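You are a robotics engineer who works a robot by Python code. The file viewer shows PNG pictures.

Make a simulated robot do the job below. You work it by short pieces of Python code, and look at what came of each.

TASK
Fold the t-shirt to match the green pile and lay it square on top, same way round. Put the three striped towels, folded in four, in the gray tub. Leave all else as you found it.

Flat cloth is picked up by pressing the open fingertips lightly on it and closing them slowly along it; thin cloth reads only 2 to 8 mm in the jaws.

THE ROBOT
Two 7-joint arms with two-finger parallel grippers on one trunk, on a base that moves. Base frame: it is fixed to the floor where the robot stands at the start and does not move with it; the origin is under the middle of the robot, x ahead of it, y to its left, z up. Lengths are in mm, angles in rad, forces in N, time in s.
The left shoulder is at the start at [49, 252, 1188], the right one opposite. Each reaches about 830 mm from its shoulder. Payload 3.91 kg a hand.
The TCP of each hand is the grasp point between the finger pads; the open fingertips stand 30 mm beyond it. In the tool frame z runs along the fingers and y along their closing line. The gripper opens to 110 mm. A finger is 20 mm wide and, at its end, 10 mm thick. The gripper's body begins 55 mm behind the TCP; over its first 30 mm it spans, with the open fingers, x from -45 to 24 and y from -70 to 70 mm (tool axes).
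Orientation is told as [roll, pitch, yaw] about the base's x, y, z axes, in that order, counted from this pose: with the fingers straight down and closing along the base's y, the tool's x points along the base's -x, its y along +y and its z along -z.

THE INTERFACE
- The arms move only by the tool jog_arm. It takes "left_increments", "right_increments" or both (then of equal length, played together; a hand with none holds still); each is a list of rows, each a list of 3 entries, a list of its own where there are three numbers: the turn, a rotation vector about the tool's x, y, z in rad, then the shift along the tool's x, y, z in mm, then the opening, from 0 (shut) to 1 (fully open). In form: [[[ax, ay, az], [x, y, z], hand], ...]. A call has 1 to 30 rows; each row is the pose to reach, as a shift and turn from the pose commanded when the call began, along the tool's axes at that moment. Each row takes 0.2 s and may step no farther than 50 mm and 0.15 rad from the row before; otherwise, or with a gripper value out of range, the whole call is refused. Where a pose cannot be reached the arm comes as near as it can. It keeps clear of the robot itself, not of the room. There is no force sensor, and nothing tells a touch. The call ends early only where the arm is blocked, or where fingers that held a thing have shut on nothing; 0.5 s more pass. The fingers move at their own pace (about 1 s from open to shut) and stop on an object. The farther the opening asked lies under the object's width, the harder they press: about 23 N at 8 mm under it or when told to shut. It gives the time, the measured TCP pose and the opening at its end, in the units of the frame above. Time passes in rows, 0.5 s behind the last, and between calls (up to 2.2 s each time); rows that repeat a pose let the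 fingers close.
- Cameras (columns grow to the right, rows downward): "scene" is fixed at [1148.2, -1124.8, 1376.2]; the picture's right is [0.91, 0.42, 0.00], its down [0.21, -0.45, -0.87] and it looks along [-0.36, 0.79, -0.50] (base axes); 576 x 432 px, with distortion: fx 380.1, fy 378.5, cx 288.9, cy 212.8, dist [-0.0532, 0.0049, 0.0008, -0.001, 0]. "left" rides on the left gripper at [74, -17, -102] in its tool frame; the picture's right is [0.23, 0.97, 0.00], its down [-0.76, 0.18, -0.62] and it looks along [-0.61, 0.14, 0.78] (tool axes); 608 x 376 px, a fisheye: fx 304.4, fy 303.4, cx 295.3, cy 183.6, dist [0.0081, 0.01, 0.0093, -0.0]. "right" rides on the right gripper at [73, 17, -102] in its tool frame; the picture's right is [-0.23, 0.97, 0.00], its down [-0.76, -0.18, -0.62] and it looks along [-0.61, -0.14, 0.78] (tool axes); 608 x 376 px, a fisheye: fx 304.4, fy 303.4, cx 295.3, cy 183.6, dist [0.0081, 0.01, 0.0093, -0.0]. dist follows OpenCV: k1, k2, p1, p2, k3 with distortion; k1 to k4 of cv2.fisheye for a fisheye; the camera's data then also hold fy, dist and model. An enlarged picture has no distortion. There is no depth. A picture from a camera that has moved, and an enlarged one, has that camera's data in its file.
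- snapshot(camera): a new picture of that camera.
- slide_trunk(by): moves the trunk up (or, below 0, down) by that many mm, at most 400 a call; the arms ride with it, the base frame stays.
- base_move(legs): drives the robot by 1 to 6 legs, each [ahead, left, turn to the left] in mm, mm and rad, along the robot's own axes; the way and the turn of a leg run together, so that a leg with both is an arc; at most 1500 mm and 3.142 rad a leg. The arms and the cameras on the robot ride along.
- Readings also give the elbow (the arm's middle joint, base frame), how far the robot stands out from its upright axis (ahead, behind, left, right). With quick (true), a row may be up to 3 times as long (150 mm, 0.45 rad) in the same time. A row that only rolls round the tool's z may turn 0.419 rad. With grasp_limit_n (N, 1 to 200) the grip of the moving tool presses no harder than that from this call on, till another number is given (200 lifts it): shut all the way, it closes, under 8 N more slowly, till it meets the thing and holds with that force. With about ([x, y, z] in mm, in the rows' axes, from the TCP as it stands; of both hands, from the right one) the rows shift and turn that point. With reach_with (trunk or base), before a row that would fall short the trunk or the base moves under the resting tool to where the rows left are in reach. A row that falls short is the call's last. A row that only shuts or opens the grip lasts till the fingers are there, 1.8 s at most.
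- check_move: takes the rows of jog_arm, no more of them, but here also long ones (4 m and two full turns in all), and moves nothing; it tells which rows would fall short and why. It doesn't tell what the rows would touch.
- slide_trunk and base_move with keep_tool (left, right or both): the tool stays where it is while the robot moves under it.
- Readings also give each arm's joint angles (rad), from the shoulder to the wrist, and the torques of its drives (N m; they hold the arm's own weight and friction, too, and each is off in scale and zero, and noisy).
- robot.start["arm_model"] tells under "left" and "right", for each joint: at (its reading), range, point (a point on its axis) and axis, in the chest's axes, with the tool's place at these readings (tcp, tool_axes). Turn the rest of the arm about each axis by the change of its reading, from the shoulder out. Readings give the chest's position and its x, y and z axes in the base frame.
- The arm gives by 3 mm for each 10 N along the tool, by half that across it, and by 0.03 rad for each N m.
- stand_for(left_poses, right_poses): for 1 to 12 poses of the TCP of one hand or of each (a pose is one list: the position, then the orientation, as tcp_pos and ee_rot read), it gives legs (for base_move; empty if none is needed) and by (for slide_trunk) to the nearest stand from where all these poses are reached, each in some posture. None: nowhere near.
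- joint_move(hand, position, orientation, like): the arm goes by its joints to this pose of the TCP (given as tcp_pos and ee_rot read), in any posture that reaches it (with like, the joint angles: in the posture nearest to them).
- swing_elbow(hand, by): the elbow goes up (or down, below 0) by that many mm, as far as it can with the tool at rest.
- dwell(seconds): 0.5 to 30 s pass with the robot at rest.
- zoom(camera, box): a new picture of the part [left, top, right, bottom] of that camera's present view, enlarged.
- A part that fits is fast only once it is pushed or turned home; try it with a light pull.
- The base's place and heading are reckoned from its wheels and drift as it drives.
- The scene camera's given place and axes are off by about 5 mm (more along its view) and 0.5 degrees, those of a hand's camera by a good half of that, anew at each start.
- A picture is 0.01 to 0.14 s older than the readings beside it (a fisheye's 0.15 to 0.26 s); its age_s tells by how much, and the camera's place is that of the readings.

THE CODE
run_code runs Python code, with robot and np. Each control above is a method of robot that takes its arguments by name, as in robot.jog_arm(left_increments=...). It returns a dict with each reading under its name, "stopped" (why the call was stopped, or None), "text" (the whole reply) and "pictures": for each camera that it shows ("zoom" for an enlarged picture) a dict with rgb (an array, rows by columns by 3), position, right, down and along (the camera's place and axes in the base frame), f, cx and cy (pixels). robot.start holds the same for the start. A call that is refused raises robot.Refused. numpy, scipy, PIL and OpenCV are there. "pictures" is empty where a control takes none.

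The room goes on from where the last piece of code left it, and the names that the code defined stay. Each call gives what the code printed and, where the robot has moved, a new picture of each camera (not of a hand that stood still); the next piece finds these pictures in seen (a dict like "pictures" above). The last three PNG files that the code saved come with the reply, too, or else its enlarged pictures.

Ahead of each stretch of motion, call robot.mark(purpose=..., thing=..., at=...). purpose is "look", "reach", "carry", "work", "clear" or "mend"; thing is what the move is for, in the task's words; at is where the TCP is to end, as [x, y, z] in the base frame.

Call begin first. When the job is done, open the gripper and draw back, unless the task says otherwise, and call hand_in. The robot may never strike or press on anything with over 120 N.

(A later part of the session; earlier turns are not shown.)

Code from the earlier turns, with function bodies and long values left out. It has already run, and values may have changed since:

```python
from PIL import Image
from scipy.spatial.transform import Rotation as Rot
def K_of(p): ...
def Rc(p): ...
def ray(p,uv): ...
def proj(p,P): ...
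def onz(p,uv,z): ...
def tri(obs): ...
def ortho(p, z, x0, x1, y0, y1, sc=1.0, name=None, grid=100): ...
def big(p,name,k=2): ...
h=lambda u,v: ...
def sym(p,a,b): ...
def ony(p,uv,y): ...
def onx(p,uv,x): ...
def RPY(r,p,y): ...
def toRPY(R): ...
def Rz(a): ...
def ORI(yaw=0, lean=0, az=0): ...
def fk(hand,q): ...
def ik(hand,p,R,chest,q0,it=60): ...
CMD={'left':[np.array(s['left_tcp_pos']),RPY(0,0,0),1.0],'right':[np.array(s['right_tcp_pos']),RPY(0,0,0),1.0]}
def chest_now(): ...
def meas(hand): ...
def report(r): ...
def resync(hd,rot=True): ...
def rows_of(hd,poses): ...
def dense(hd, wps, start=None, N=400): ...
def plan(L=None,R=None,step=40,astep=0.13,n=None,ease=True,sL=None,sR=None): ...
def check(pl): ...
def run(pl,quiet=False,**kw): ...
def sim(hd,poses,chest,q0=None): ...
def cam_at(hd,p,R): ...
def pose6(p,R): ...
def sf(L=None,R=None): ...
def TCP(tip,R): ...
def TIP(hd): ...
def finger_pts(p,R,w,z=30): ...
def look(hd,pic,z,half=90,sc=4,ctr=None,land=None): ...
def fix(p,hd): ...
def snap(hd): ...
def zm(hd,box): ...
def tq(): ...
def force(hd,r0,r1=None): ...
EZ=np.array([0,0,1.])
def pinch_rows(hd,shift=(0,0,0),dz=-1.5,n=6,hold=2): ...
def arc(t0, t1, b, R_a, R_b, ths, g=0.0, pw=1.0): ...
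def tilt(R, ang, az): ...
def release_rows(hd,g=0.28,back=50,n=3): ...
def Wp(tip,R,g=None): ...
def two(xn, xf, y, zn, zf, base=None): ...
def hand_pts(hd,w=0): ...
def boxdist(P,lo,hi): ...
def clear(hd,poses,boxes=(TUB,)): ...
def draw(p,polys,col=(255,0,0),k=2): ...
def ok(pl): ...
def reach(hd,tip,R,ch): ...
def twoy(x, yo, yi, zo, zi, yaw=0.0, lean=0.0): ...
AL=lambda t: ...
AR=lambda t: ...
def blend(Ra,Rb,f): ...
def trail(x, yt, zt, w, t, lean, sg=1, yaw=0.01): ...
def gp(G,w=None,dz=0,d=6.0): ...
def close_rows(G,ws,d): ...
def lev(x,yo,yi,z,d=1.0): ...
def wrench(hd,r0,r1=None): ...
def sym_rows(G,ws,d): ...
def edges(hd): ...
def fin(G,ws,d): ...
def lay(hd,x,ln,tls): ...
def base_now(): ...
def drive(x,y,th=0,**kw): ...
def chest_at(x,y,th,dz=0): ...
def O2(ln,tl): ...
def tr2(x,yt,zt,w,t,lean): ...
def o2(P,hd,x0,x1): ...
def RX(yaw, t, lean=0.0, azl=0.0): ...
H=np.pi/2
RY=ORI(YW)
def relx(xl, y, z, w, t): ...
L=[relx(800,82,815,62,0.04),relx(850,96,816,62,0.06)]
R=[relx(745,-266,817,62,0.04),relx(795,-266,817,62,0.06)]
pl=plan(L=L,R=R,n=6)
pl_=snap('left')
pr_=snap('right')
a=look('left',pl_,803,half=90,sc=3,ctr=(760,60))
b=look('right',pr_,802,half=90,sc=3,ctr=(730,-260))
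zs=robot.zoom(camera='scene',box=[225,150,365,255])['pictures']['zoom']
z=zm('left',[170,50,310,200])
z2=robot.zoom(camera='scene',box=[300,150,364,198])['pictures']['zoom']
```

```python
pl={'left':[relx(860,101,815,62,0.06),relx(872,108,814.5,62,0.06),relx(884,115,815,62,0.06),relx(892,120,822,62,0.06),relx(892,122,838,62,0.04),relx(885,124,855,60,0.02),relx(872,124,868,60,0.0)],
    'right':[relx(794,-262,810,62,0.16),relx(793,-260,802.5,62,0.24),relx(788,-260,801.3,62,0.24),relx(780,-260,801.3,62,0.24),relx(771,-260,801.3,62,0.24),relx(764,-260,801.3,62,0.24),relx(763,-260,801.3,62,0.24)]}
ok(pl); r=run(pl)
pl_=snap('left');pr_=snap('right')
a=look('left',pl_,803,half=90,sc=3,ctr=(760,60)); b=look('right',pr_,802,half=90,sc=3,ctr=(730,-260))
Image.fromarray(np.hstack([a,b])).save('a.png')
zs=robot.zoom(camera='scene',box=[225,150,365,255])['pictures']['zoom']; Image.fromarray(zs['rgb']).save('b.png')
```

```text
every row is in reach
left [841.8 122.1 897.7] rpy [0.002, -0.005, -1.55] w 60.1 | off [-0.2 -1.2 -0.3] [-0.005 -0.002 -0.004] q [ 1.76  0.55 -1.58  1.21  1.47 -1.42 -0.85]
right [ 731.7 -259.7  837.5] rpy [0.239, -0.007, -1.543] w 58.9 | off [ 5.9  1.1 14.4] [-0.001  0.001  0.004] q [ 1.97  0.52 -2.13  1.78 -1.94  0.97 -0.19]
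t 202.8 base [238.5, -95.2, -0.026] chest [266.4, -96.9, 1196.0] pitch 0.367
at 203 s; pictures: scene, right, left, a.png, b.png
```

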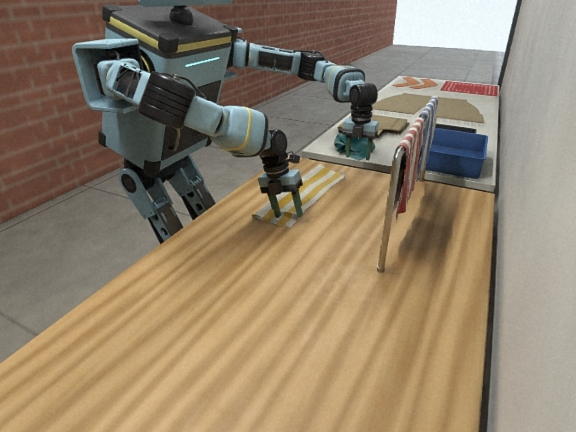

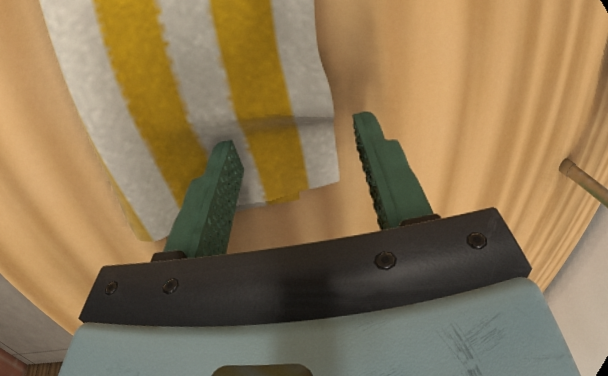

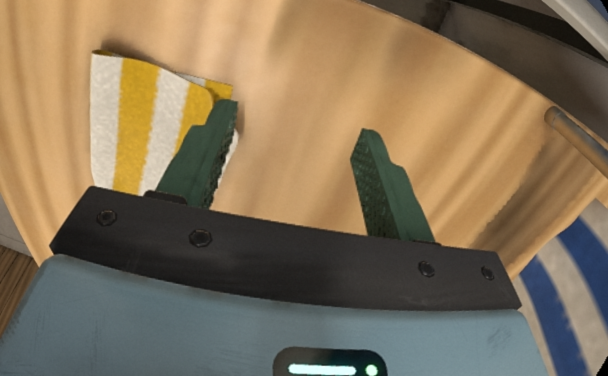

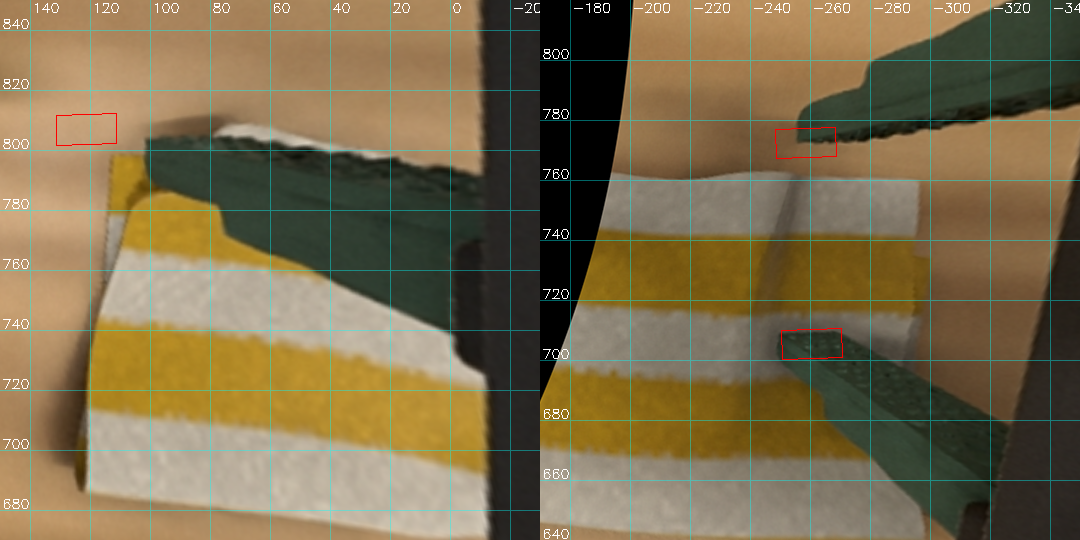

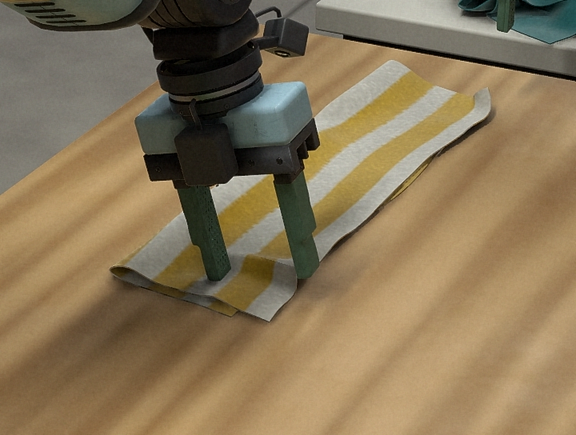

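```python
def fz(pose):
    p,R_,g=pose; f=finger_pts(p,R_,g*110); return [(round(float(a[:,0].mean())),round(float(a[:,1].mean())),round(float(a[:,2].min()),1)) for a in f]
robot.mark(purpose='mend',thing='yellow striped towel',at=[715,-268,836])
W=[relx(769,-262,817,62,0.18),relx(770,-266,814,62,0.05),relx(770,-268,807,62,-0.08),relx(769,-270,803,62,-0.2),relx(766,-270,801.6,62,-0.24),relx(757,-270,801.6,62,-0.24),relx(748,-270,801.6,62,-0.24),relx(739,-270,801.6,62,-0.24)]
for w in W: print(fz(w))
pl={'right':W}; ok(pl); r=run(pl)
pl_=snap('left');pr_=snap('right')
b=look('right',pr_,802,half=90,sc=3,ctr=(710,-260))
Image.fromarray(b).save('a.png')
zs=robot.zoom(camera='scene',box=[225,150,365,255])['pictures']['zoom']; Image.fromarray(zs['rgb']).save('b.png')
z2=robot.zoom(camera='scene',box=[300,150,364,198])['pictures']['zoom']; Image.fromarray(z2['rgb']).save('c.png')
```

```text
[(703, -264, 804.1), (774, -262, 817.0)]
[(703, -268, 810.4), (775, -266, 814.0)]
[(703, -270, 811.9), (775, -268, 806.2)]
[(703, -272, 815.3), (774, -270, 801.0)]
[(701, -272, 816.3), (771, -270, 799.2)]
[(692, -272, 816.3), (762, -270, 799.2)]
[(683, -272, 816.3), (753, -270, 799.2)]
[(674, -272, 816.3), (744, -270, 799.2)]
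every row is in reach
left [842.7 121.5 898.4] rpy [0.0, -0.005, -1.55] w 60.1 | off [ 0.7 -1.8  0.4] [-0.005 -0.    -0.004] q [ 1.76  0.55 -1.58  1.22  1.47 -1.42 -0.85]
right [ 717.3 -272.7  839. ] rpy [-0.234, 0.003, -1.543] w 62.3 | off [ 1.3 -1.9  0.9] [-0.003 -0.006  0.003] q [ 1.92  0.46 -2.05  1.48 -1.34  1.22 -0.7 ]
t 204.9 base [238.5, -95.2, -0.026] chest [267.7, -97.6, 1195.7] pitch 0.369
at 205 s; pictures: scene, right, a.png, b.png, c.png
```

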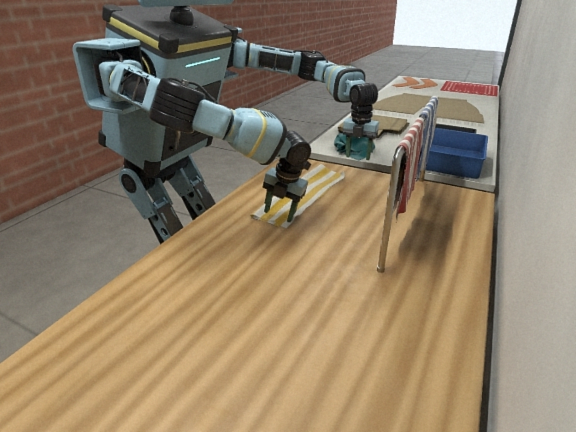

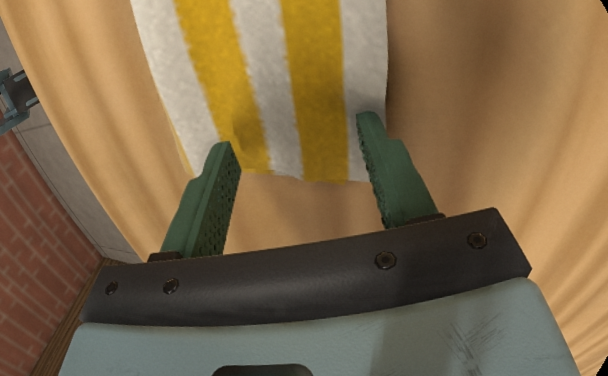

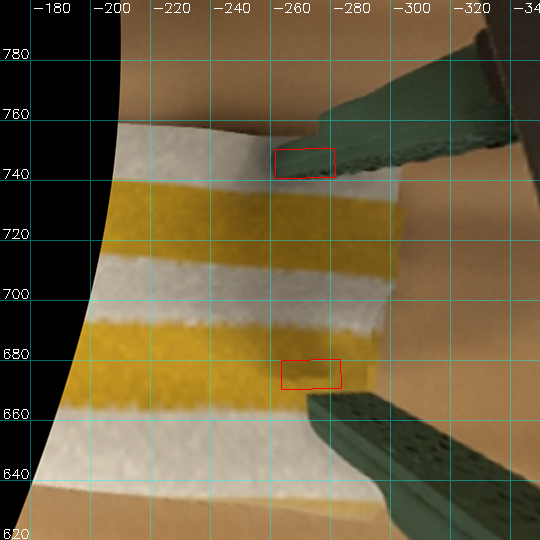

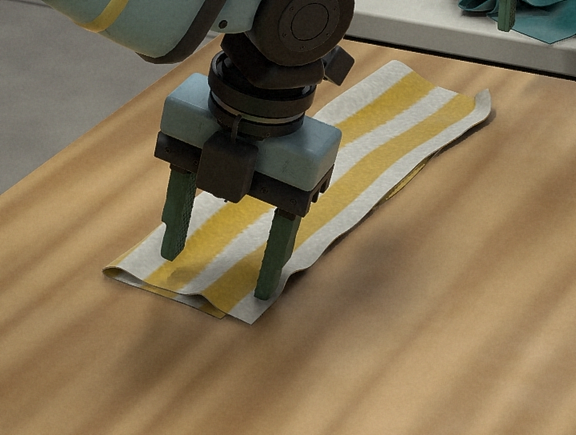

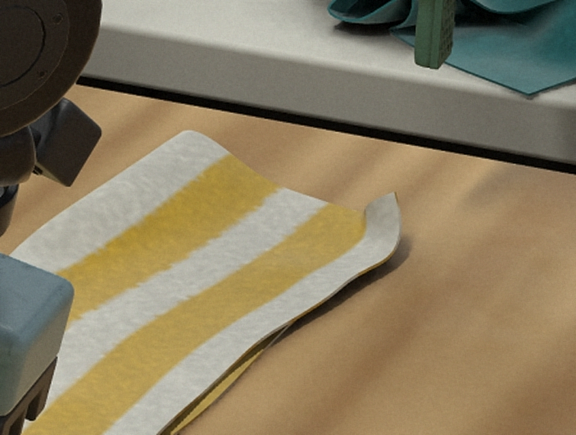

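```python
def relt(xt,y,z,w,t):   # trailing (-x) finger's inner face at xt, tip at z
    R_=tilt(RY,t,0); ax=R_[:,1]*np.sign(R_[0,1]); return (TCP(np.array([xt,y,z])+ax*w/2,R_),R_,w/110)
R2=ORI(-0.12); g=48/110
pR,RR_,gR=CMD['right']
R=[(pR+[0,0,22],RR_,gR),Wp([700,-272,850],ORI(-0.9,-0.08,0),0.5),Wp([683,-268,832],R2,g)]
L=[relt(772,92,835,60,0.1),relt(768,84,812,60,0.12),relt(790,92,808,60,0.12),relt(803,97,805.5,60,0.12),relt(804,97,801.5,60,0.12)]
for w in L: print(fz(w))
pl=plan(R=R,n=13); pa=plan(L=L[:2],n=5); 
pl['left']=pa['left']+[relt(779,88,809.5,60,0.12),L[2],relt(798,95,806.5,60,0.12),L[3],L[4],L[4],relt(804,97,812,60,0.12),relt(806,99,840,60,0.1)]
ok(pl)
robot.mark(purpose='reach',thing='yellow striped towel',at=[float(v) for v in R[-1][0]])
r0=run(pl)
pl_=snap('left');pr_=snap('right')
a=look('left',pl_,803,half=90,sc=3,ctr=(760,60)); b=look('right',pr_,802,half=90,sc=3,ctr=(690,-260))
Image.fromarray(np.hstack([a,b])).save('a.png')
zs=robot.zoom(camera='scene',box=[225,150,365,255])['pictures']['zoom']; Image.fromarray(zs['rgb']).save('b.png')
ortho(pr_,802,600,850,-340,160,2,'c.png',grid=50);
```

```text
[(767, 92, 834.0), (837, 94, 841.0)]
[(763, 84, 810.8), (833, 86, 819.2)]
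[(785, 92, 806.8), (855, 94, 815.2)]
[(798, 97, 804.3), (868, 99, 812.7)]
[(799, 97, 800.3), (869, 99, 808.7)]
every row is in reach
left [832.9  98.3 873.1] rpy [0.105, -0.009, -1.55] w 60.1 | off [ 0.1 -1.4  0.3] [-0.006 -0.005 -0.004] q [ 1.73  0.56 -1.62  1.34  1.36 -1.3  -0.71]
right [ 683.2 -269.2  862.5] rpy [-0.009, -0.005, -0.115] w 48.0 | off [ 0.2 -1.2  0.5] [-0.01  -0.004  0.005] q [ 2.01  0.58 -2.09  1.85 -1.66  1.1  -1.77]
t 207.9 base [238.4, -95.2, -0.026] chest [267.5, -97.6, 1195.8] pitch 0.368
at 208 s; pictures: scene, right, left, a.png, b.png, c.png
```

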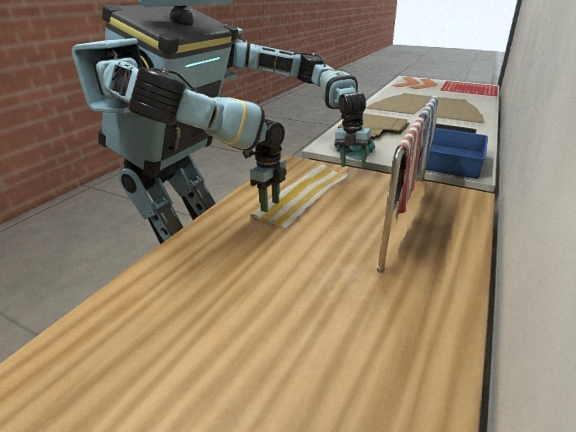

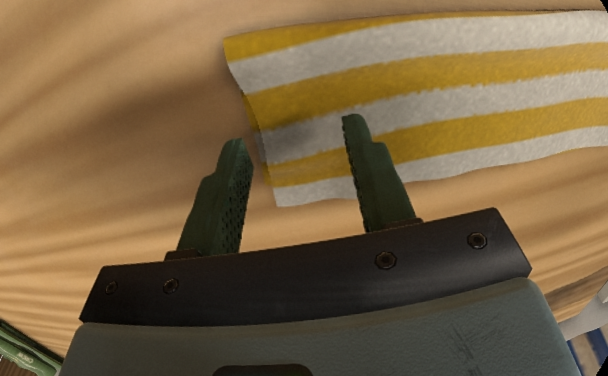

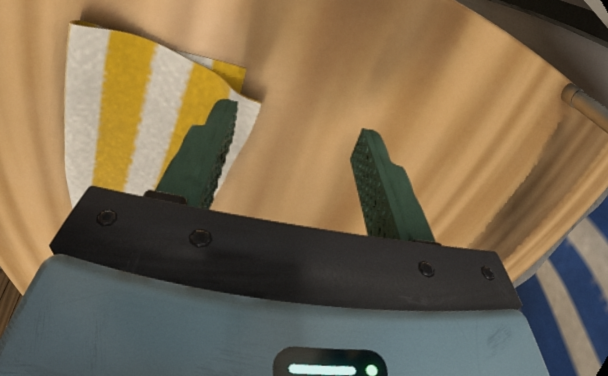

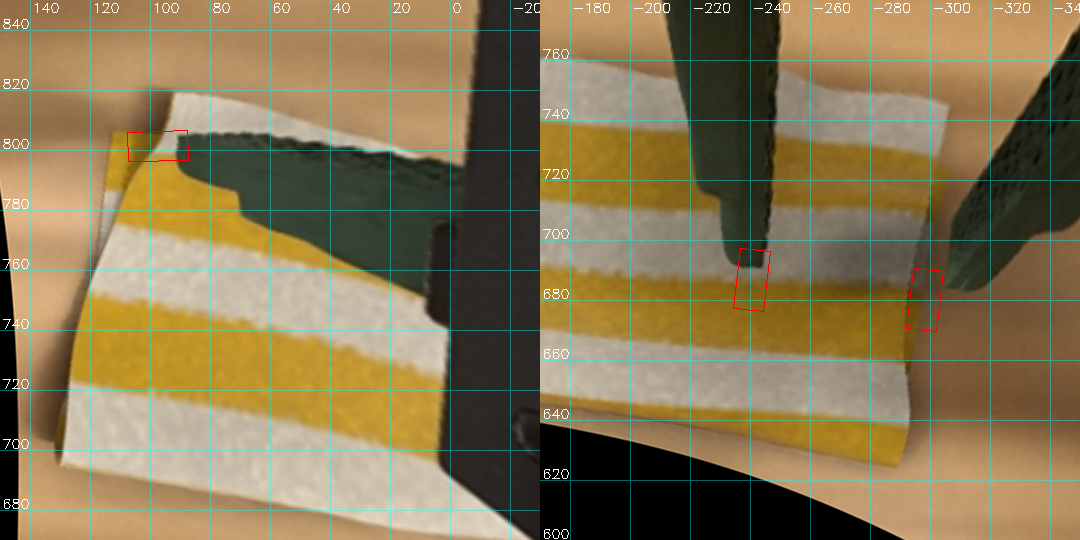

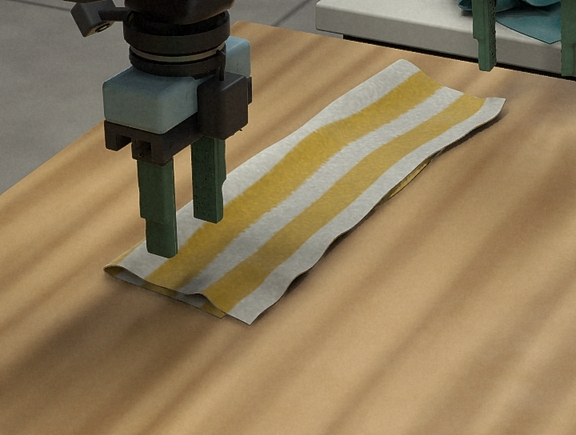

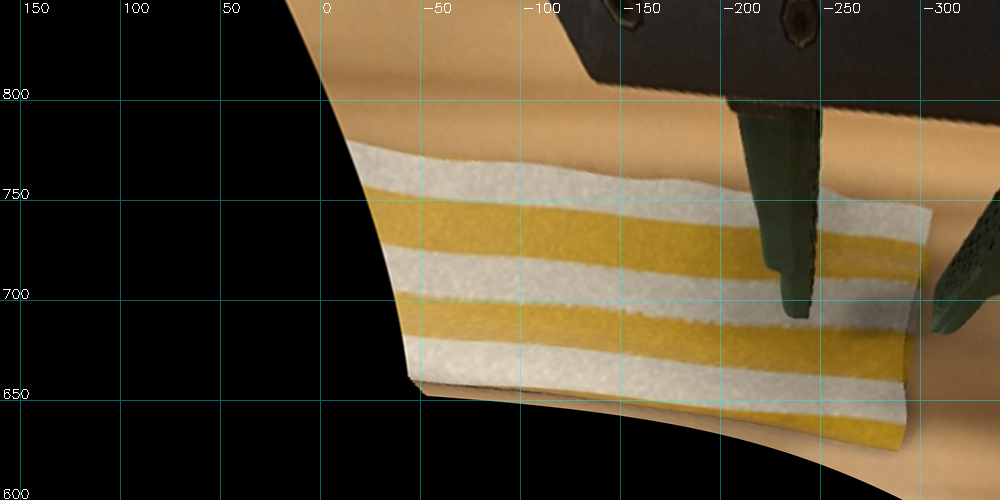

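```python
def fold_path(p0,p1,R0,R1,prof,g=0.0):
    # prof: list of (fraction along, height above the start)
    p0=np.array(p0,float);p1=np.array(p1,float); rv=Rot.from_matrix(R1@R0.T).as_rotvec(); o=[]
    for f,hh in prof:
        o.append(Wp(p0*(1-f)+p1*f+EZ*hh,Rot.from_rotvec(rv*min(1,max(0,f))).as_matrix()@R0,g))
    return o
R2e=tilt(ORI(-0.17),0.1,-H-0.17)
prof=[(0.02,22),(0.14,62),(0.32,94),(0.5,103),(0.74,84),(0.9,38),(0.97,20)]
FP=fold_path([683,-261,802],[727,51,802],R2,R2e,prof)
print(sim('right',FP,chest_now()))
g=48/110
pl=plan(L=[Wp([800,140,900],RY,0.5),Wp([680,230,980],RY,0.4)],R=[Wp([683,-261,812],R2,g),Wp([683,-261,798],R2,g)],n=7)
ok(pl)
pl2=plan(R=FP,sR=pl['right'][-1]); 
r=run(pl); print(edges('right'),force('right',r0))
pr_=snap('right'); Image.fromarray(look('right',pr_,802,half=70,sc=4)).save('a.png')
print(check(plan(R=FP))['text'])
```

```text
(np.float64(30.4), np.float64(0.01), array([ 1.61448751, -0.39143   , -1.57071887,  0.65319417, -1.89069858,
        1.50755174, -1.8927173 ]))
every row is in reach
left [ 680.4  229.  1009.4] rpy [0.0, -0.002, -1.548] w 44.6 | off [ 0.4 -1.  -0.6] [-0.002 -0.    -0.002] q [ 1.92  1.16 -1.51  2.    1.58 -1.61 -0.68]
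right [ 684.1 -262.6  830.1] rpy [-0.009, -0.005, -0.119] w 48.0 | off [ 1.1 -1.6  2.1] [-0.01  -0.004  0.001] q [ 1.94  0.54 -2.1   1.79 -1.7   1.06 -1.75]
t 209.8 base [238.5, -95.2, -0.026] chest [267.2, -97.6, 1196.2] pitch 0.367
[(-292, 800.3), (-234, 799.7)] [ 0.1 -0.3  4.2]
right hand would fall short: row 10, 11 (row 10: the arm would meet the robot's body; short by 19.0 mm and 0.0 rad; no clear posture reaches the last pose from here; it does with the base 100.0 mm ahead and 0.0 to the left; it does with the tool turned by [0.262, -0.052, 0.0] rad about the base axes; with reach_with the robot looks for a place from which the rows are in reach)
right hand would fall short: row 10, 11 (row 10: the arm would meet the robot's body; short by 19.0 mm and 0.0 rad; no clear posture reaches the last pose from here; it does with the base 100.0 mm ahead and 0.0 to the left; it does with the tool turned by [0.262, -0.052, 0.0] rad about the base axes; with reach_with the robot looks for a place from which the rows are in reach)
at 210 s; pictures: scene, right, left, a.png
```

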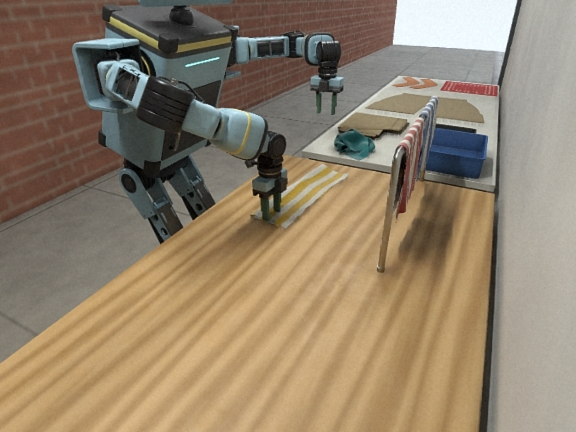

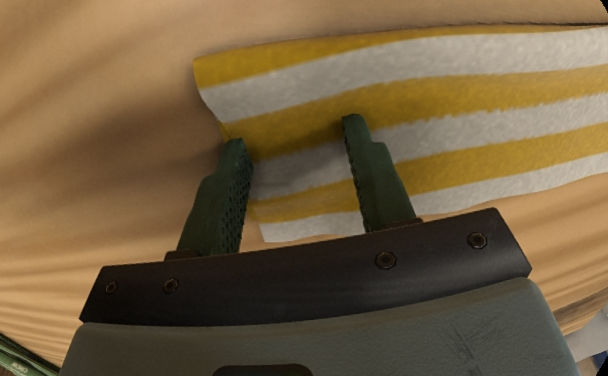

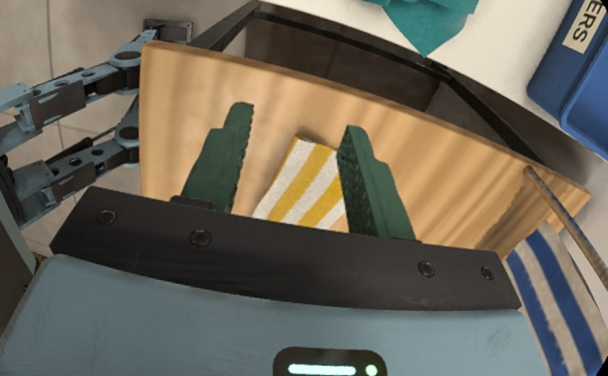

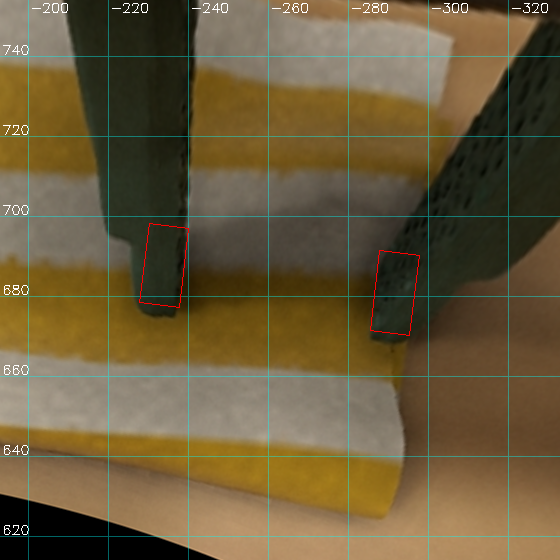

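```python
R2e=tilt(ORI(-0.17,0.15,0),0.2,H-0.17)
FP=fold_path([683,-259,802],[727,53,802],R2,R2e,prof)
print(check(plan(R=FP))['text'])
robot.mark(purpose='work',thing='yellow striped towel',at=[725,47,845])
rows=pinch_rows('right',shift=(0.3,3,0),dz=-1.3,n=8,hold=1)
p,Rr,_=rows[-1]
rows+=[(p+[0,0.5,2],Rr,0),(p+[0.3,2,10],Rr,0),(p+[0.6,5,25],Rr,0)]
r=run({'right':rows})
pr_=snap('right'); big(pr_,'a.png',2)
zs=robot.zoom(camera='scene',box=[225,150,365,255])['pictures']['zoom']; Image.fromarray(zs['rgb']).save('b.png')
```

```text
every row is in reach
every row is in reach
left [ 680.6  229.  1009.6] rpy [0.002, -0.002, -1.548] w 44.6 | off [ 0.6 -1.  -0.4] [-0.002 -0.002 -0.002] q [ 1.92  1.16 -1.51  2.01  1.58 -1.61 -0.68]
right [ 684.7 -254.6  851.7] rpy [-0.007, -0.002, -0.119] w 2.2 | off [ 0.8 -1.6  0. ] [-0.007 -0.001  0.001] q [ 1.97  0.53 -2.07  1.82 -1.67  1.1  -1.75]
t 218.4 base [238.5, -95.2, -0.026] chest [267.7, -97.7, 1196.0] pitch 0.368
at 219 s; pictures: scene, right, a.png, b.png
```

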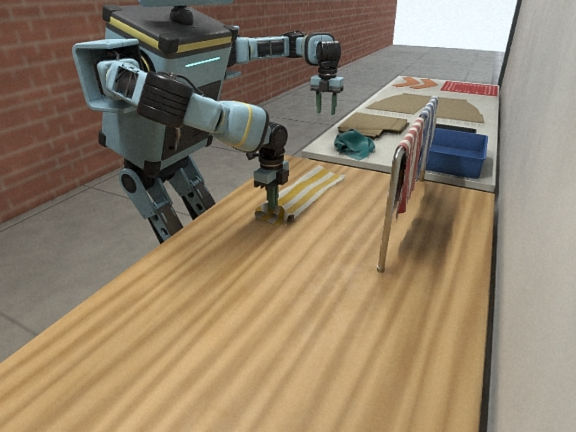

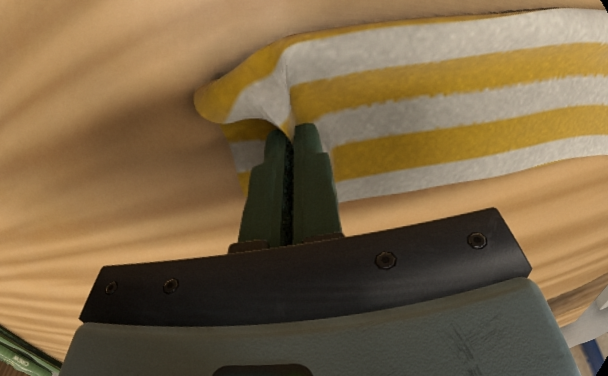

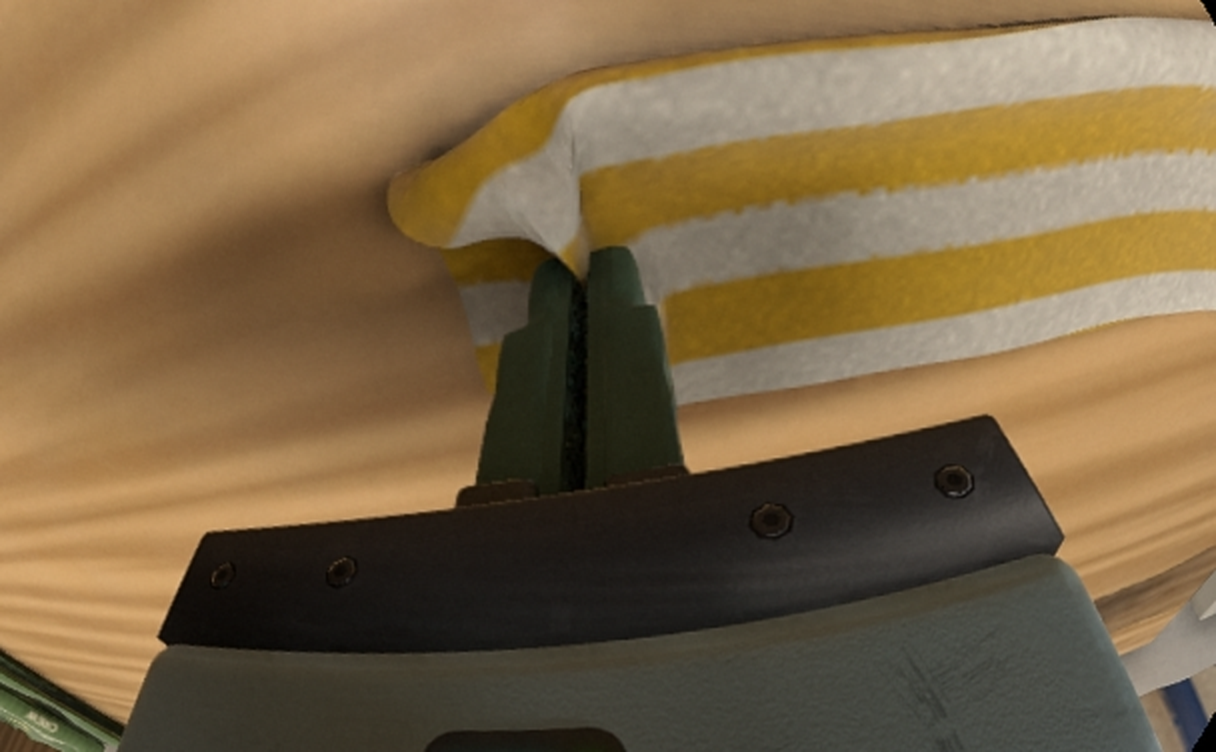

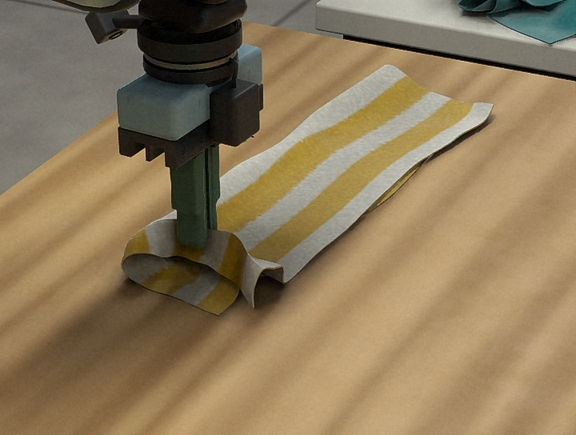

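```python
Image.fromarray(look('right',pr_,800,half=80,sc=4)).save('a.png')
ortho(zs,804,600,850,-370,170,2,'b.png',grid=50);
pl_=snap('left'); ortho(pl_,802,600,850,-100,170,3,'c.png',grid=20);
```

```text
at 219 s; pictures: a.png, b.png, c.png
```

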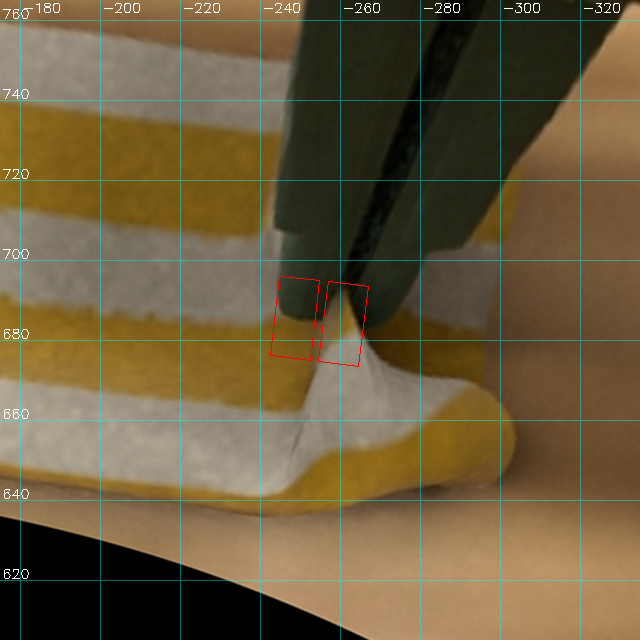

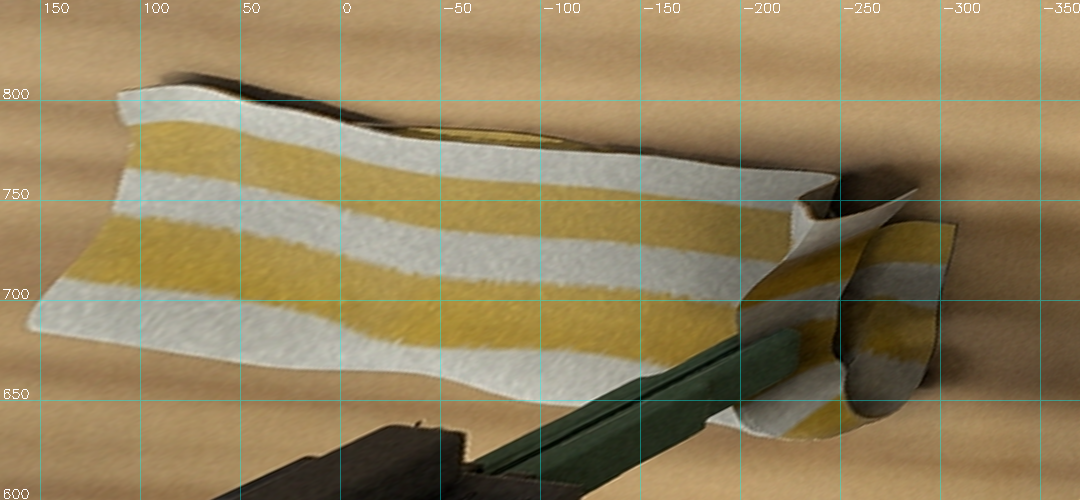

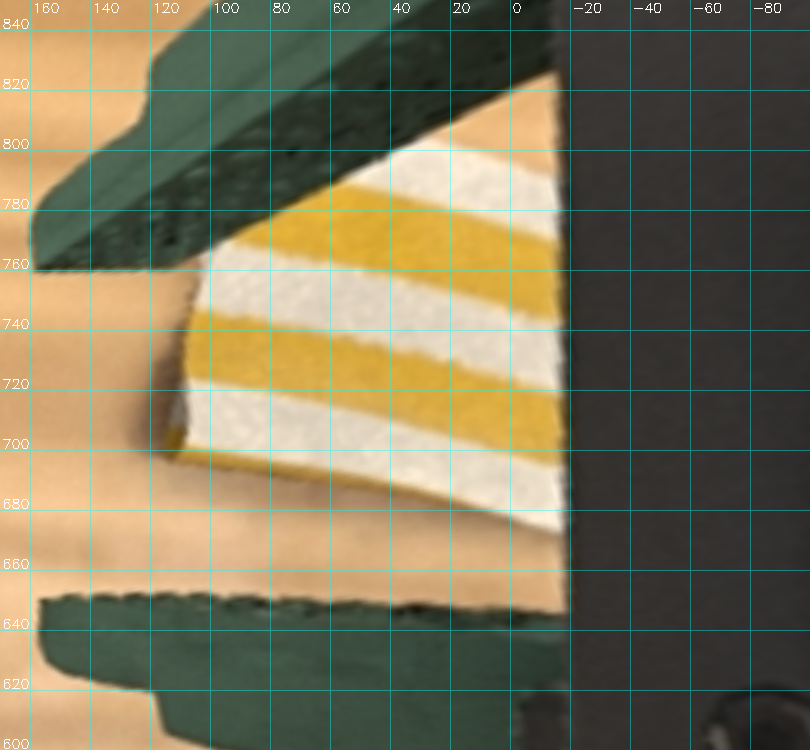

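```python
def fing(pin,az,w,zi,zo,yaw,lean=0.0,g=None):
    # inner face of one finger at pin (x,y), its tip at zi; the other finger w away toward azimuth az, its tip at zo
    t=np.arcsin(np.clip((zo-zi)/max(w,18),-0.5,0.5)); R_=tilt(ORI(yaw,lean,yaw),t,az)
    u=np.array([np.cos(az),np.sin(az),0]); ax=R_[:,1]*np.sign(R_[:,1]@u)
    return (TCP(np.array([pin[0],pin[1],zi+10*abs(np.sin(lean))])+ax*w/2,R_),R_,w/110 if g is None else g)
def ft(pin,az,w,zi,t,yaw,lean=0.0,g=None):
    # the same with the tilt given: t>0 raises the other finger
    R_=tilt(ORI(yaw,lean,yaw),t,az); u=np.array([np.cos(az),np.sin(az),0]); ax=R_[:,1]*np.sign(R_[:,1]@u)
    return (TCP(np.array([pin[0],pin[1],zi+10*abs(np.sin(lean))])+ax*w/2,R_),R_,w/110 if g is None else g)
yw=-0.12; az=yw-H; pin=(669,-241)
W=[ft((674,-246),az,2,817,0,yw,g=0),ft((669,-242),az,2,808,0,yw,g=0),ft(pin,az,2,802.5,0,yw,g=0)]+[ft(pin,az,w,801,0.04,yw) for w in(16,32,48,62,70)]+[ft(pin,az,70,799,0.0,yw),ft(pin,az,70,797,-0.03,yw)]
for w in W: print(fz(w))
robot.mark(purpose='mend',thing='yellow striped towel',at=[float(v) for v in W[-1][0]])
pl={'right':W}; ok(pl); r=run(pl); print(edges('right'),force('right',r0))
pr_=snap('right'); Image.fromarray(look('right',pr_,801,half=80,sc=4)).save('a.png')
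zs=robot.zoom(camera='scene',box=[235,185,315,245])['pictures']['zoom']; Image.fromarray(zs['rgb']).save('b.png')
```

```text
[(673, -252, 817.0), (674, -242, 817.0)]
[(668, -248, 808.0), (669, -238, 808.0)]
[(668, -247, 802.5), (669, -237, 802.5)]
[(666, -262, 801.6), (670, -236, 800.6)]
[(665, -278, 802.3), (670, -236, 800.6)]
[(663, -294, 802.9), (670, -236, 800.6)]
[(661, -307, 803.5), (670, -236, 800.6)]
[(660, -315, 803.8), (670, -236, 800.6)]
[(660, -315, 799.0), (670, -236, 799.0)]
[(660, -315, 794.6), (670, -236, 797.0)]
every row is in reach
left [ 680.   229.2 1009.5] rpy [0.003, -0.003, -1.548] w 44.6 | off [ 0.  -0.8 -0.5] [-0.003 -0.003 -0.002] q [ 1.92  1.17 -1.51  2.01  1.58 -1.61 -0.68]
right [ 666.1 -277.6  829.1] rpy [0.028, -0.004, -0.118] w 70.4 | off [ 1.4 -1.   3.2] [-0.002 -0.004  0.002] q [ 1.95  0.62 -2.12  1.88 -1.74  1.02 -1.74]
t 220.9 base [238.4, -95.2, -0.026] chest [267.3, -97.5, 1195.3] pitch 0.369
[(-317, 797.8), (-237, 800.1)] [ 0.7 -1.2  8.2]
at 221 s; pictures: scene, right, a.png, b.png
```

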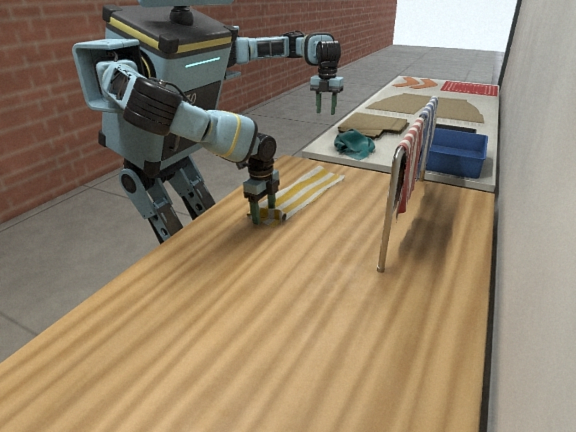

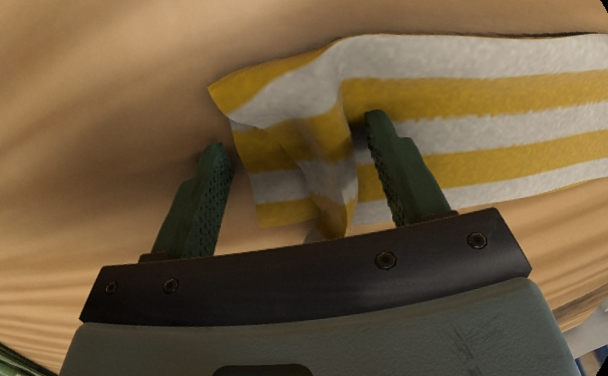

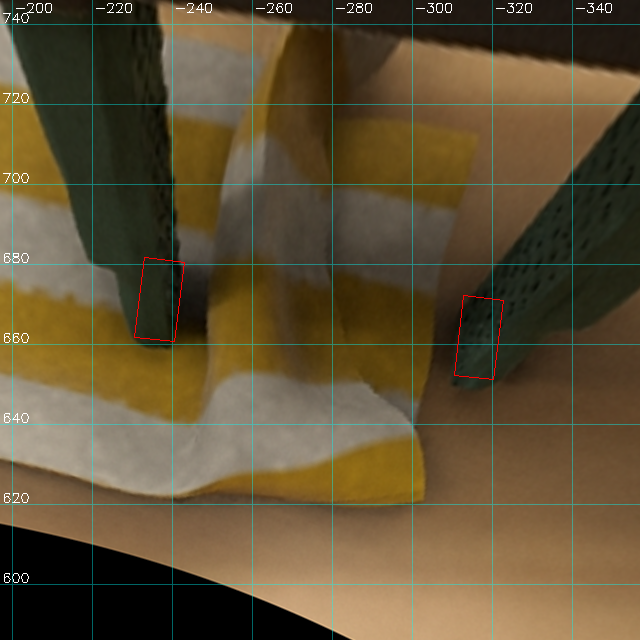

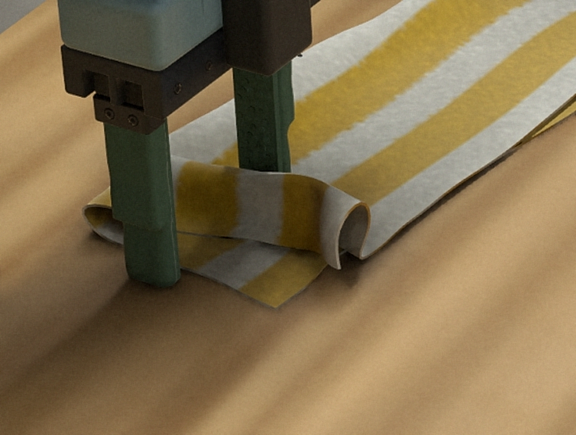

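```python
W=[fing(pin,az,w,796.8,796.8-d,yw) for w,d in((62,2.3),(54,2.2),(46,2.1),(38,1.9),(30,1.7),(22,1.3),(14,1.0),(6,0.9))]
W.append(fing(pin,az,3,797.2,796.3,yw,g=0)); p,Rr,_=W[-1]
W+=[(p+[0,0,1.5],Rr,0),(p+[0,0.5,3],Rr,0),(p+[0.3,2,10],Rr,0),(p+[0.6,5,25],Rr,0)]
robot.mark(purpose='work',thing='yellow striped towel',at=[725,47,845])
pl={'right':W}; ok(pl); r=run(pl)
pr_=snap('right'); big(pr_,'a.png',2)
zs=robot.zoom(camera='scene',box=[225,150,365,255])['pictures']['zoom']; Image.fromarray(zs['rgb']).save('b.png')
pl_=snap('left'); ortho(pl_,802,600,850,-100,170,3,'c.png',grid=20);
```

```text
every row is in reach
left [ 680.5  229.1 1009.5] rpy [0.002, -0.001, -1.548] w 44.6 | off [ 0.5 -0.9 -0.5] [-0.001 -0.002 -0.002] q [ 1.92  1.17 -1.51  2.01  1.58 -1.61 -0.68]
right [ 670.6 -240.4  852.2] rpy [0.042, -0.002, -0.117] w 4.3 | off [ 1.4 -1.4  0.1] [-0.008 -0.001  0.003] q [ 1.97  0.55 -2.06  1.87 -1.7   1.07 -1.7 ]
t 223.9 base [238.5, -95.2, -0.026] chest [268.1, -97.8, 1195.0] pitch 0.37
at 224 s; pictures: scene, right, a.png, b.png, c.png
```

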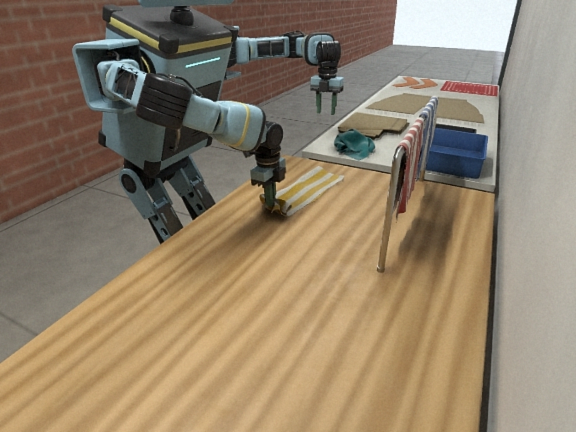

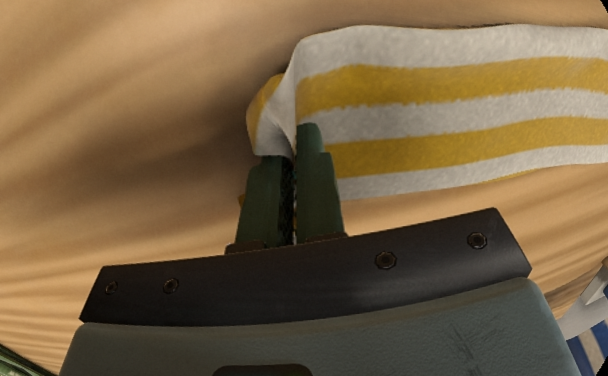

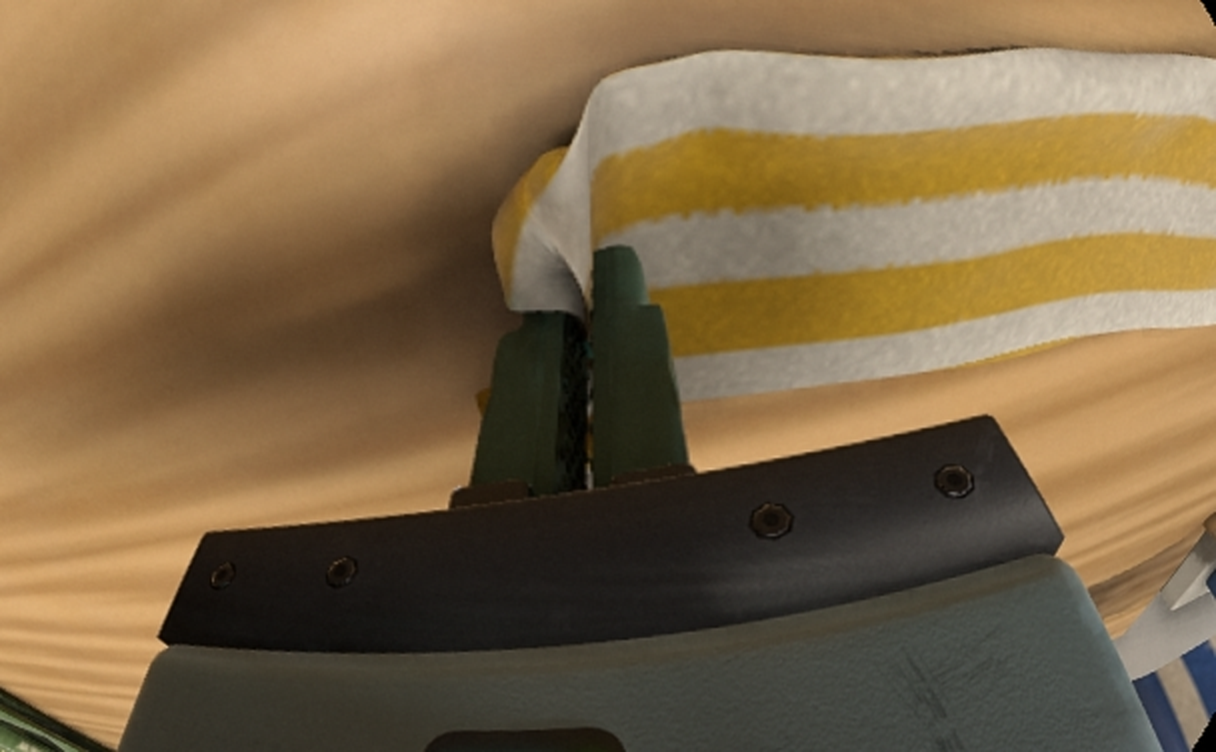

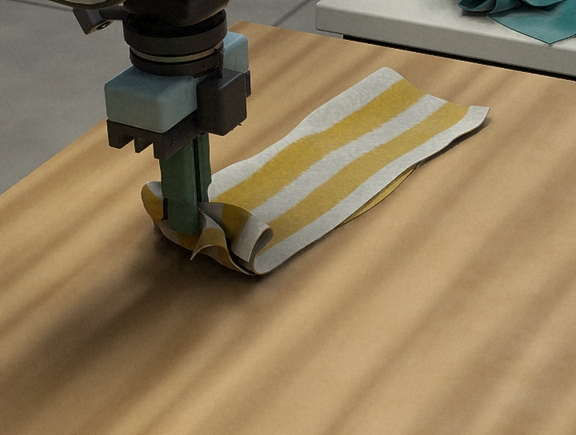

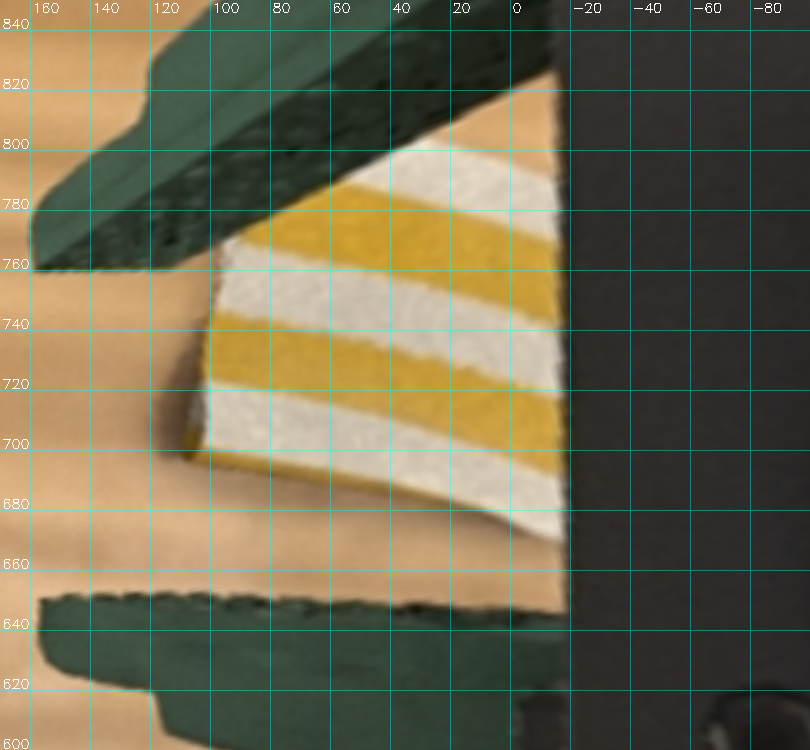

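```python
prof=[(0.14,56),(0.32,83),(0.5,90),(0.74,72),(0.9,36),(0.97,22)]
R2e=tilt(ORI(-0.18,0.12,0),0.12,H-0.18)
FP=fold_path([670,-241,802],[727,27,802],CMD['right'][1],R2e,prof)
pl=plan(R=FP,step=28); ok(pl); r=run(pl)
pr_=snap('right'); Image.fromarray(look('right',pr_,803,half=110,sc=3)).save('a.png')
zs=robot.zoom(camera='scene',box=[245,145,365,235])['pictures']['zoom']; Image.fromarray(zs['rgb']).save('b.png')
pl_=snap('left'); z=zm('left',[220,100,400,230]); Image.fromarray(z['rgb']).save('c.png')
```

```text
every row is in reach
left [ 680.5  229.1 1009.4] rpy [0.002, -0.001, -1.548] w 44.6 | off [ 0.5 -0.9 -0.6] [-0.001 -0.002 -0.002] q [ 1.92  1.16 -1.51  2.01  1.58 -1.61 -0.68]
right [722.1  14.2 852. ] rpy [0.133, -0.117, -0.187] w 4.3 | off [ 0.9 -1.3 -1.5] [-0.007 -0.002  0.005] q [ 1.85 -0.15 -1.94  1.22 -1.66  1.07 -1.56]
t 226.7 base [238.5, -95.2, -0.026] chest [267.8, -97.6, 1195.5] pitch 0.369
at 227 s; pictures: scene, right, a.png, b.png, c.png
```

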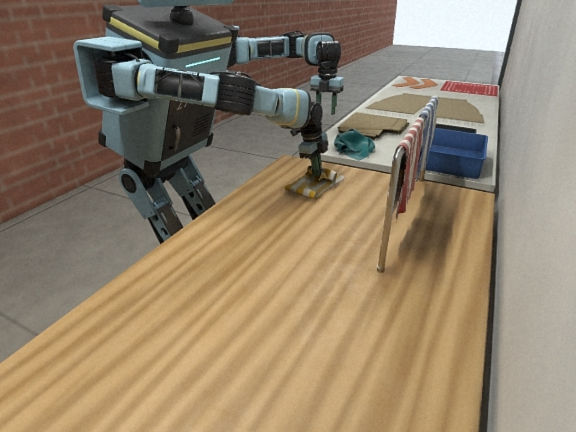

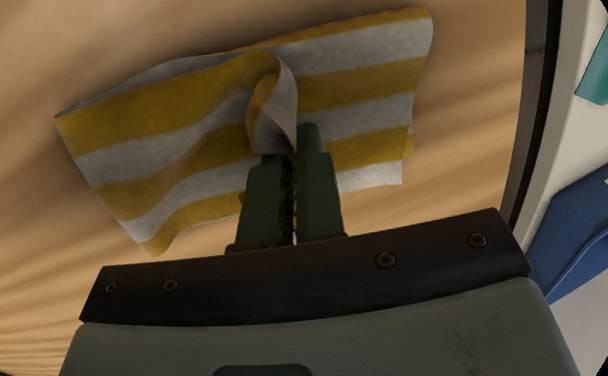

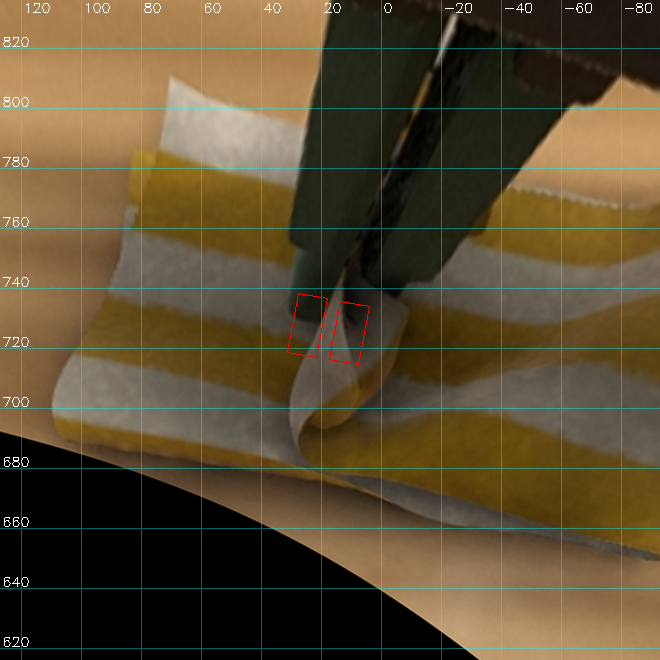

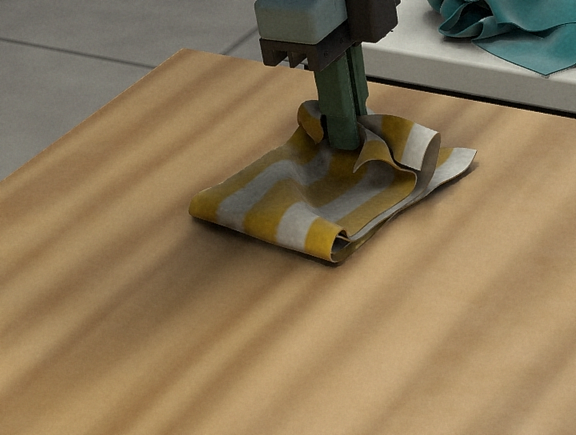

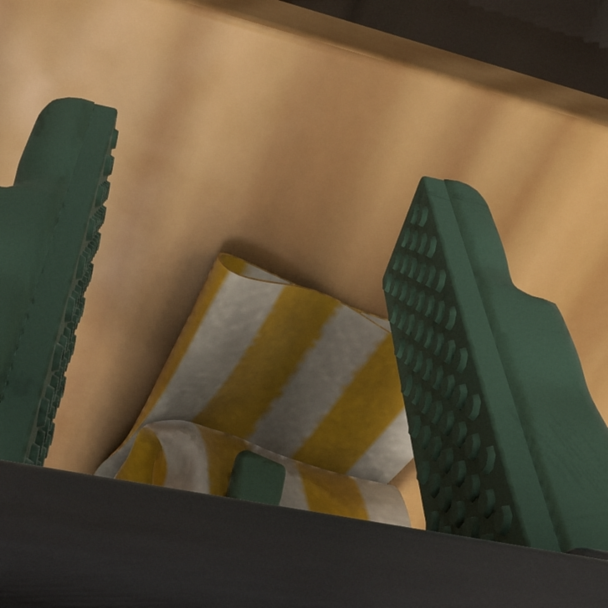

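```python
ortho(pr_,806,620,840,-170,140,3,'a.png',grid=20);
```

```text
at 227 s; pictures: a.png
```

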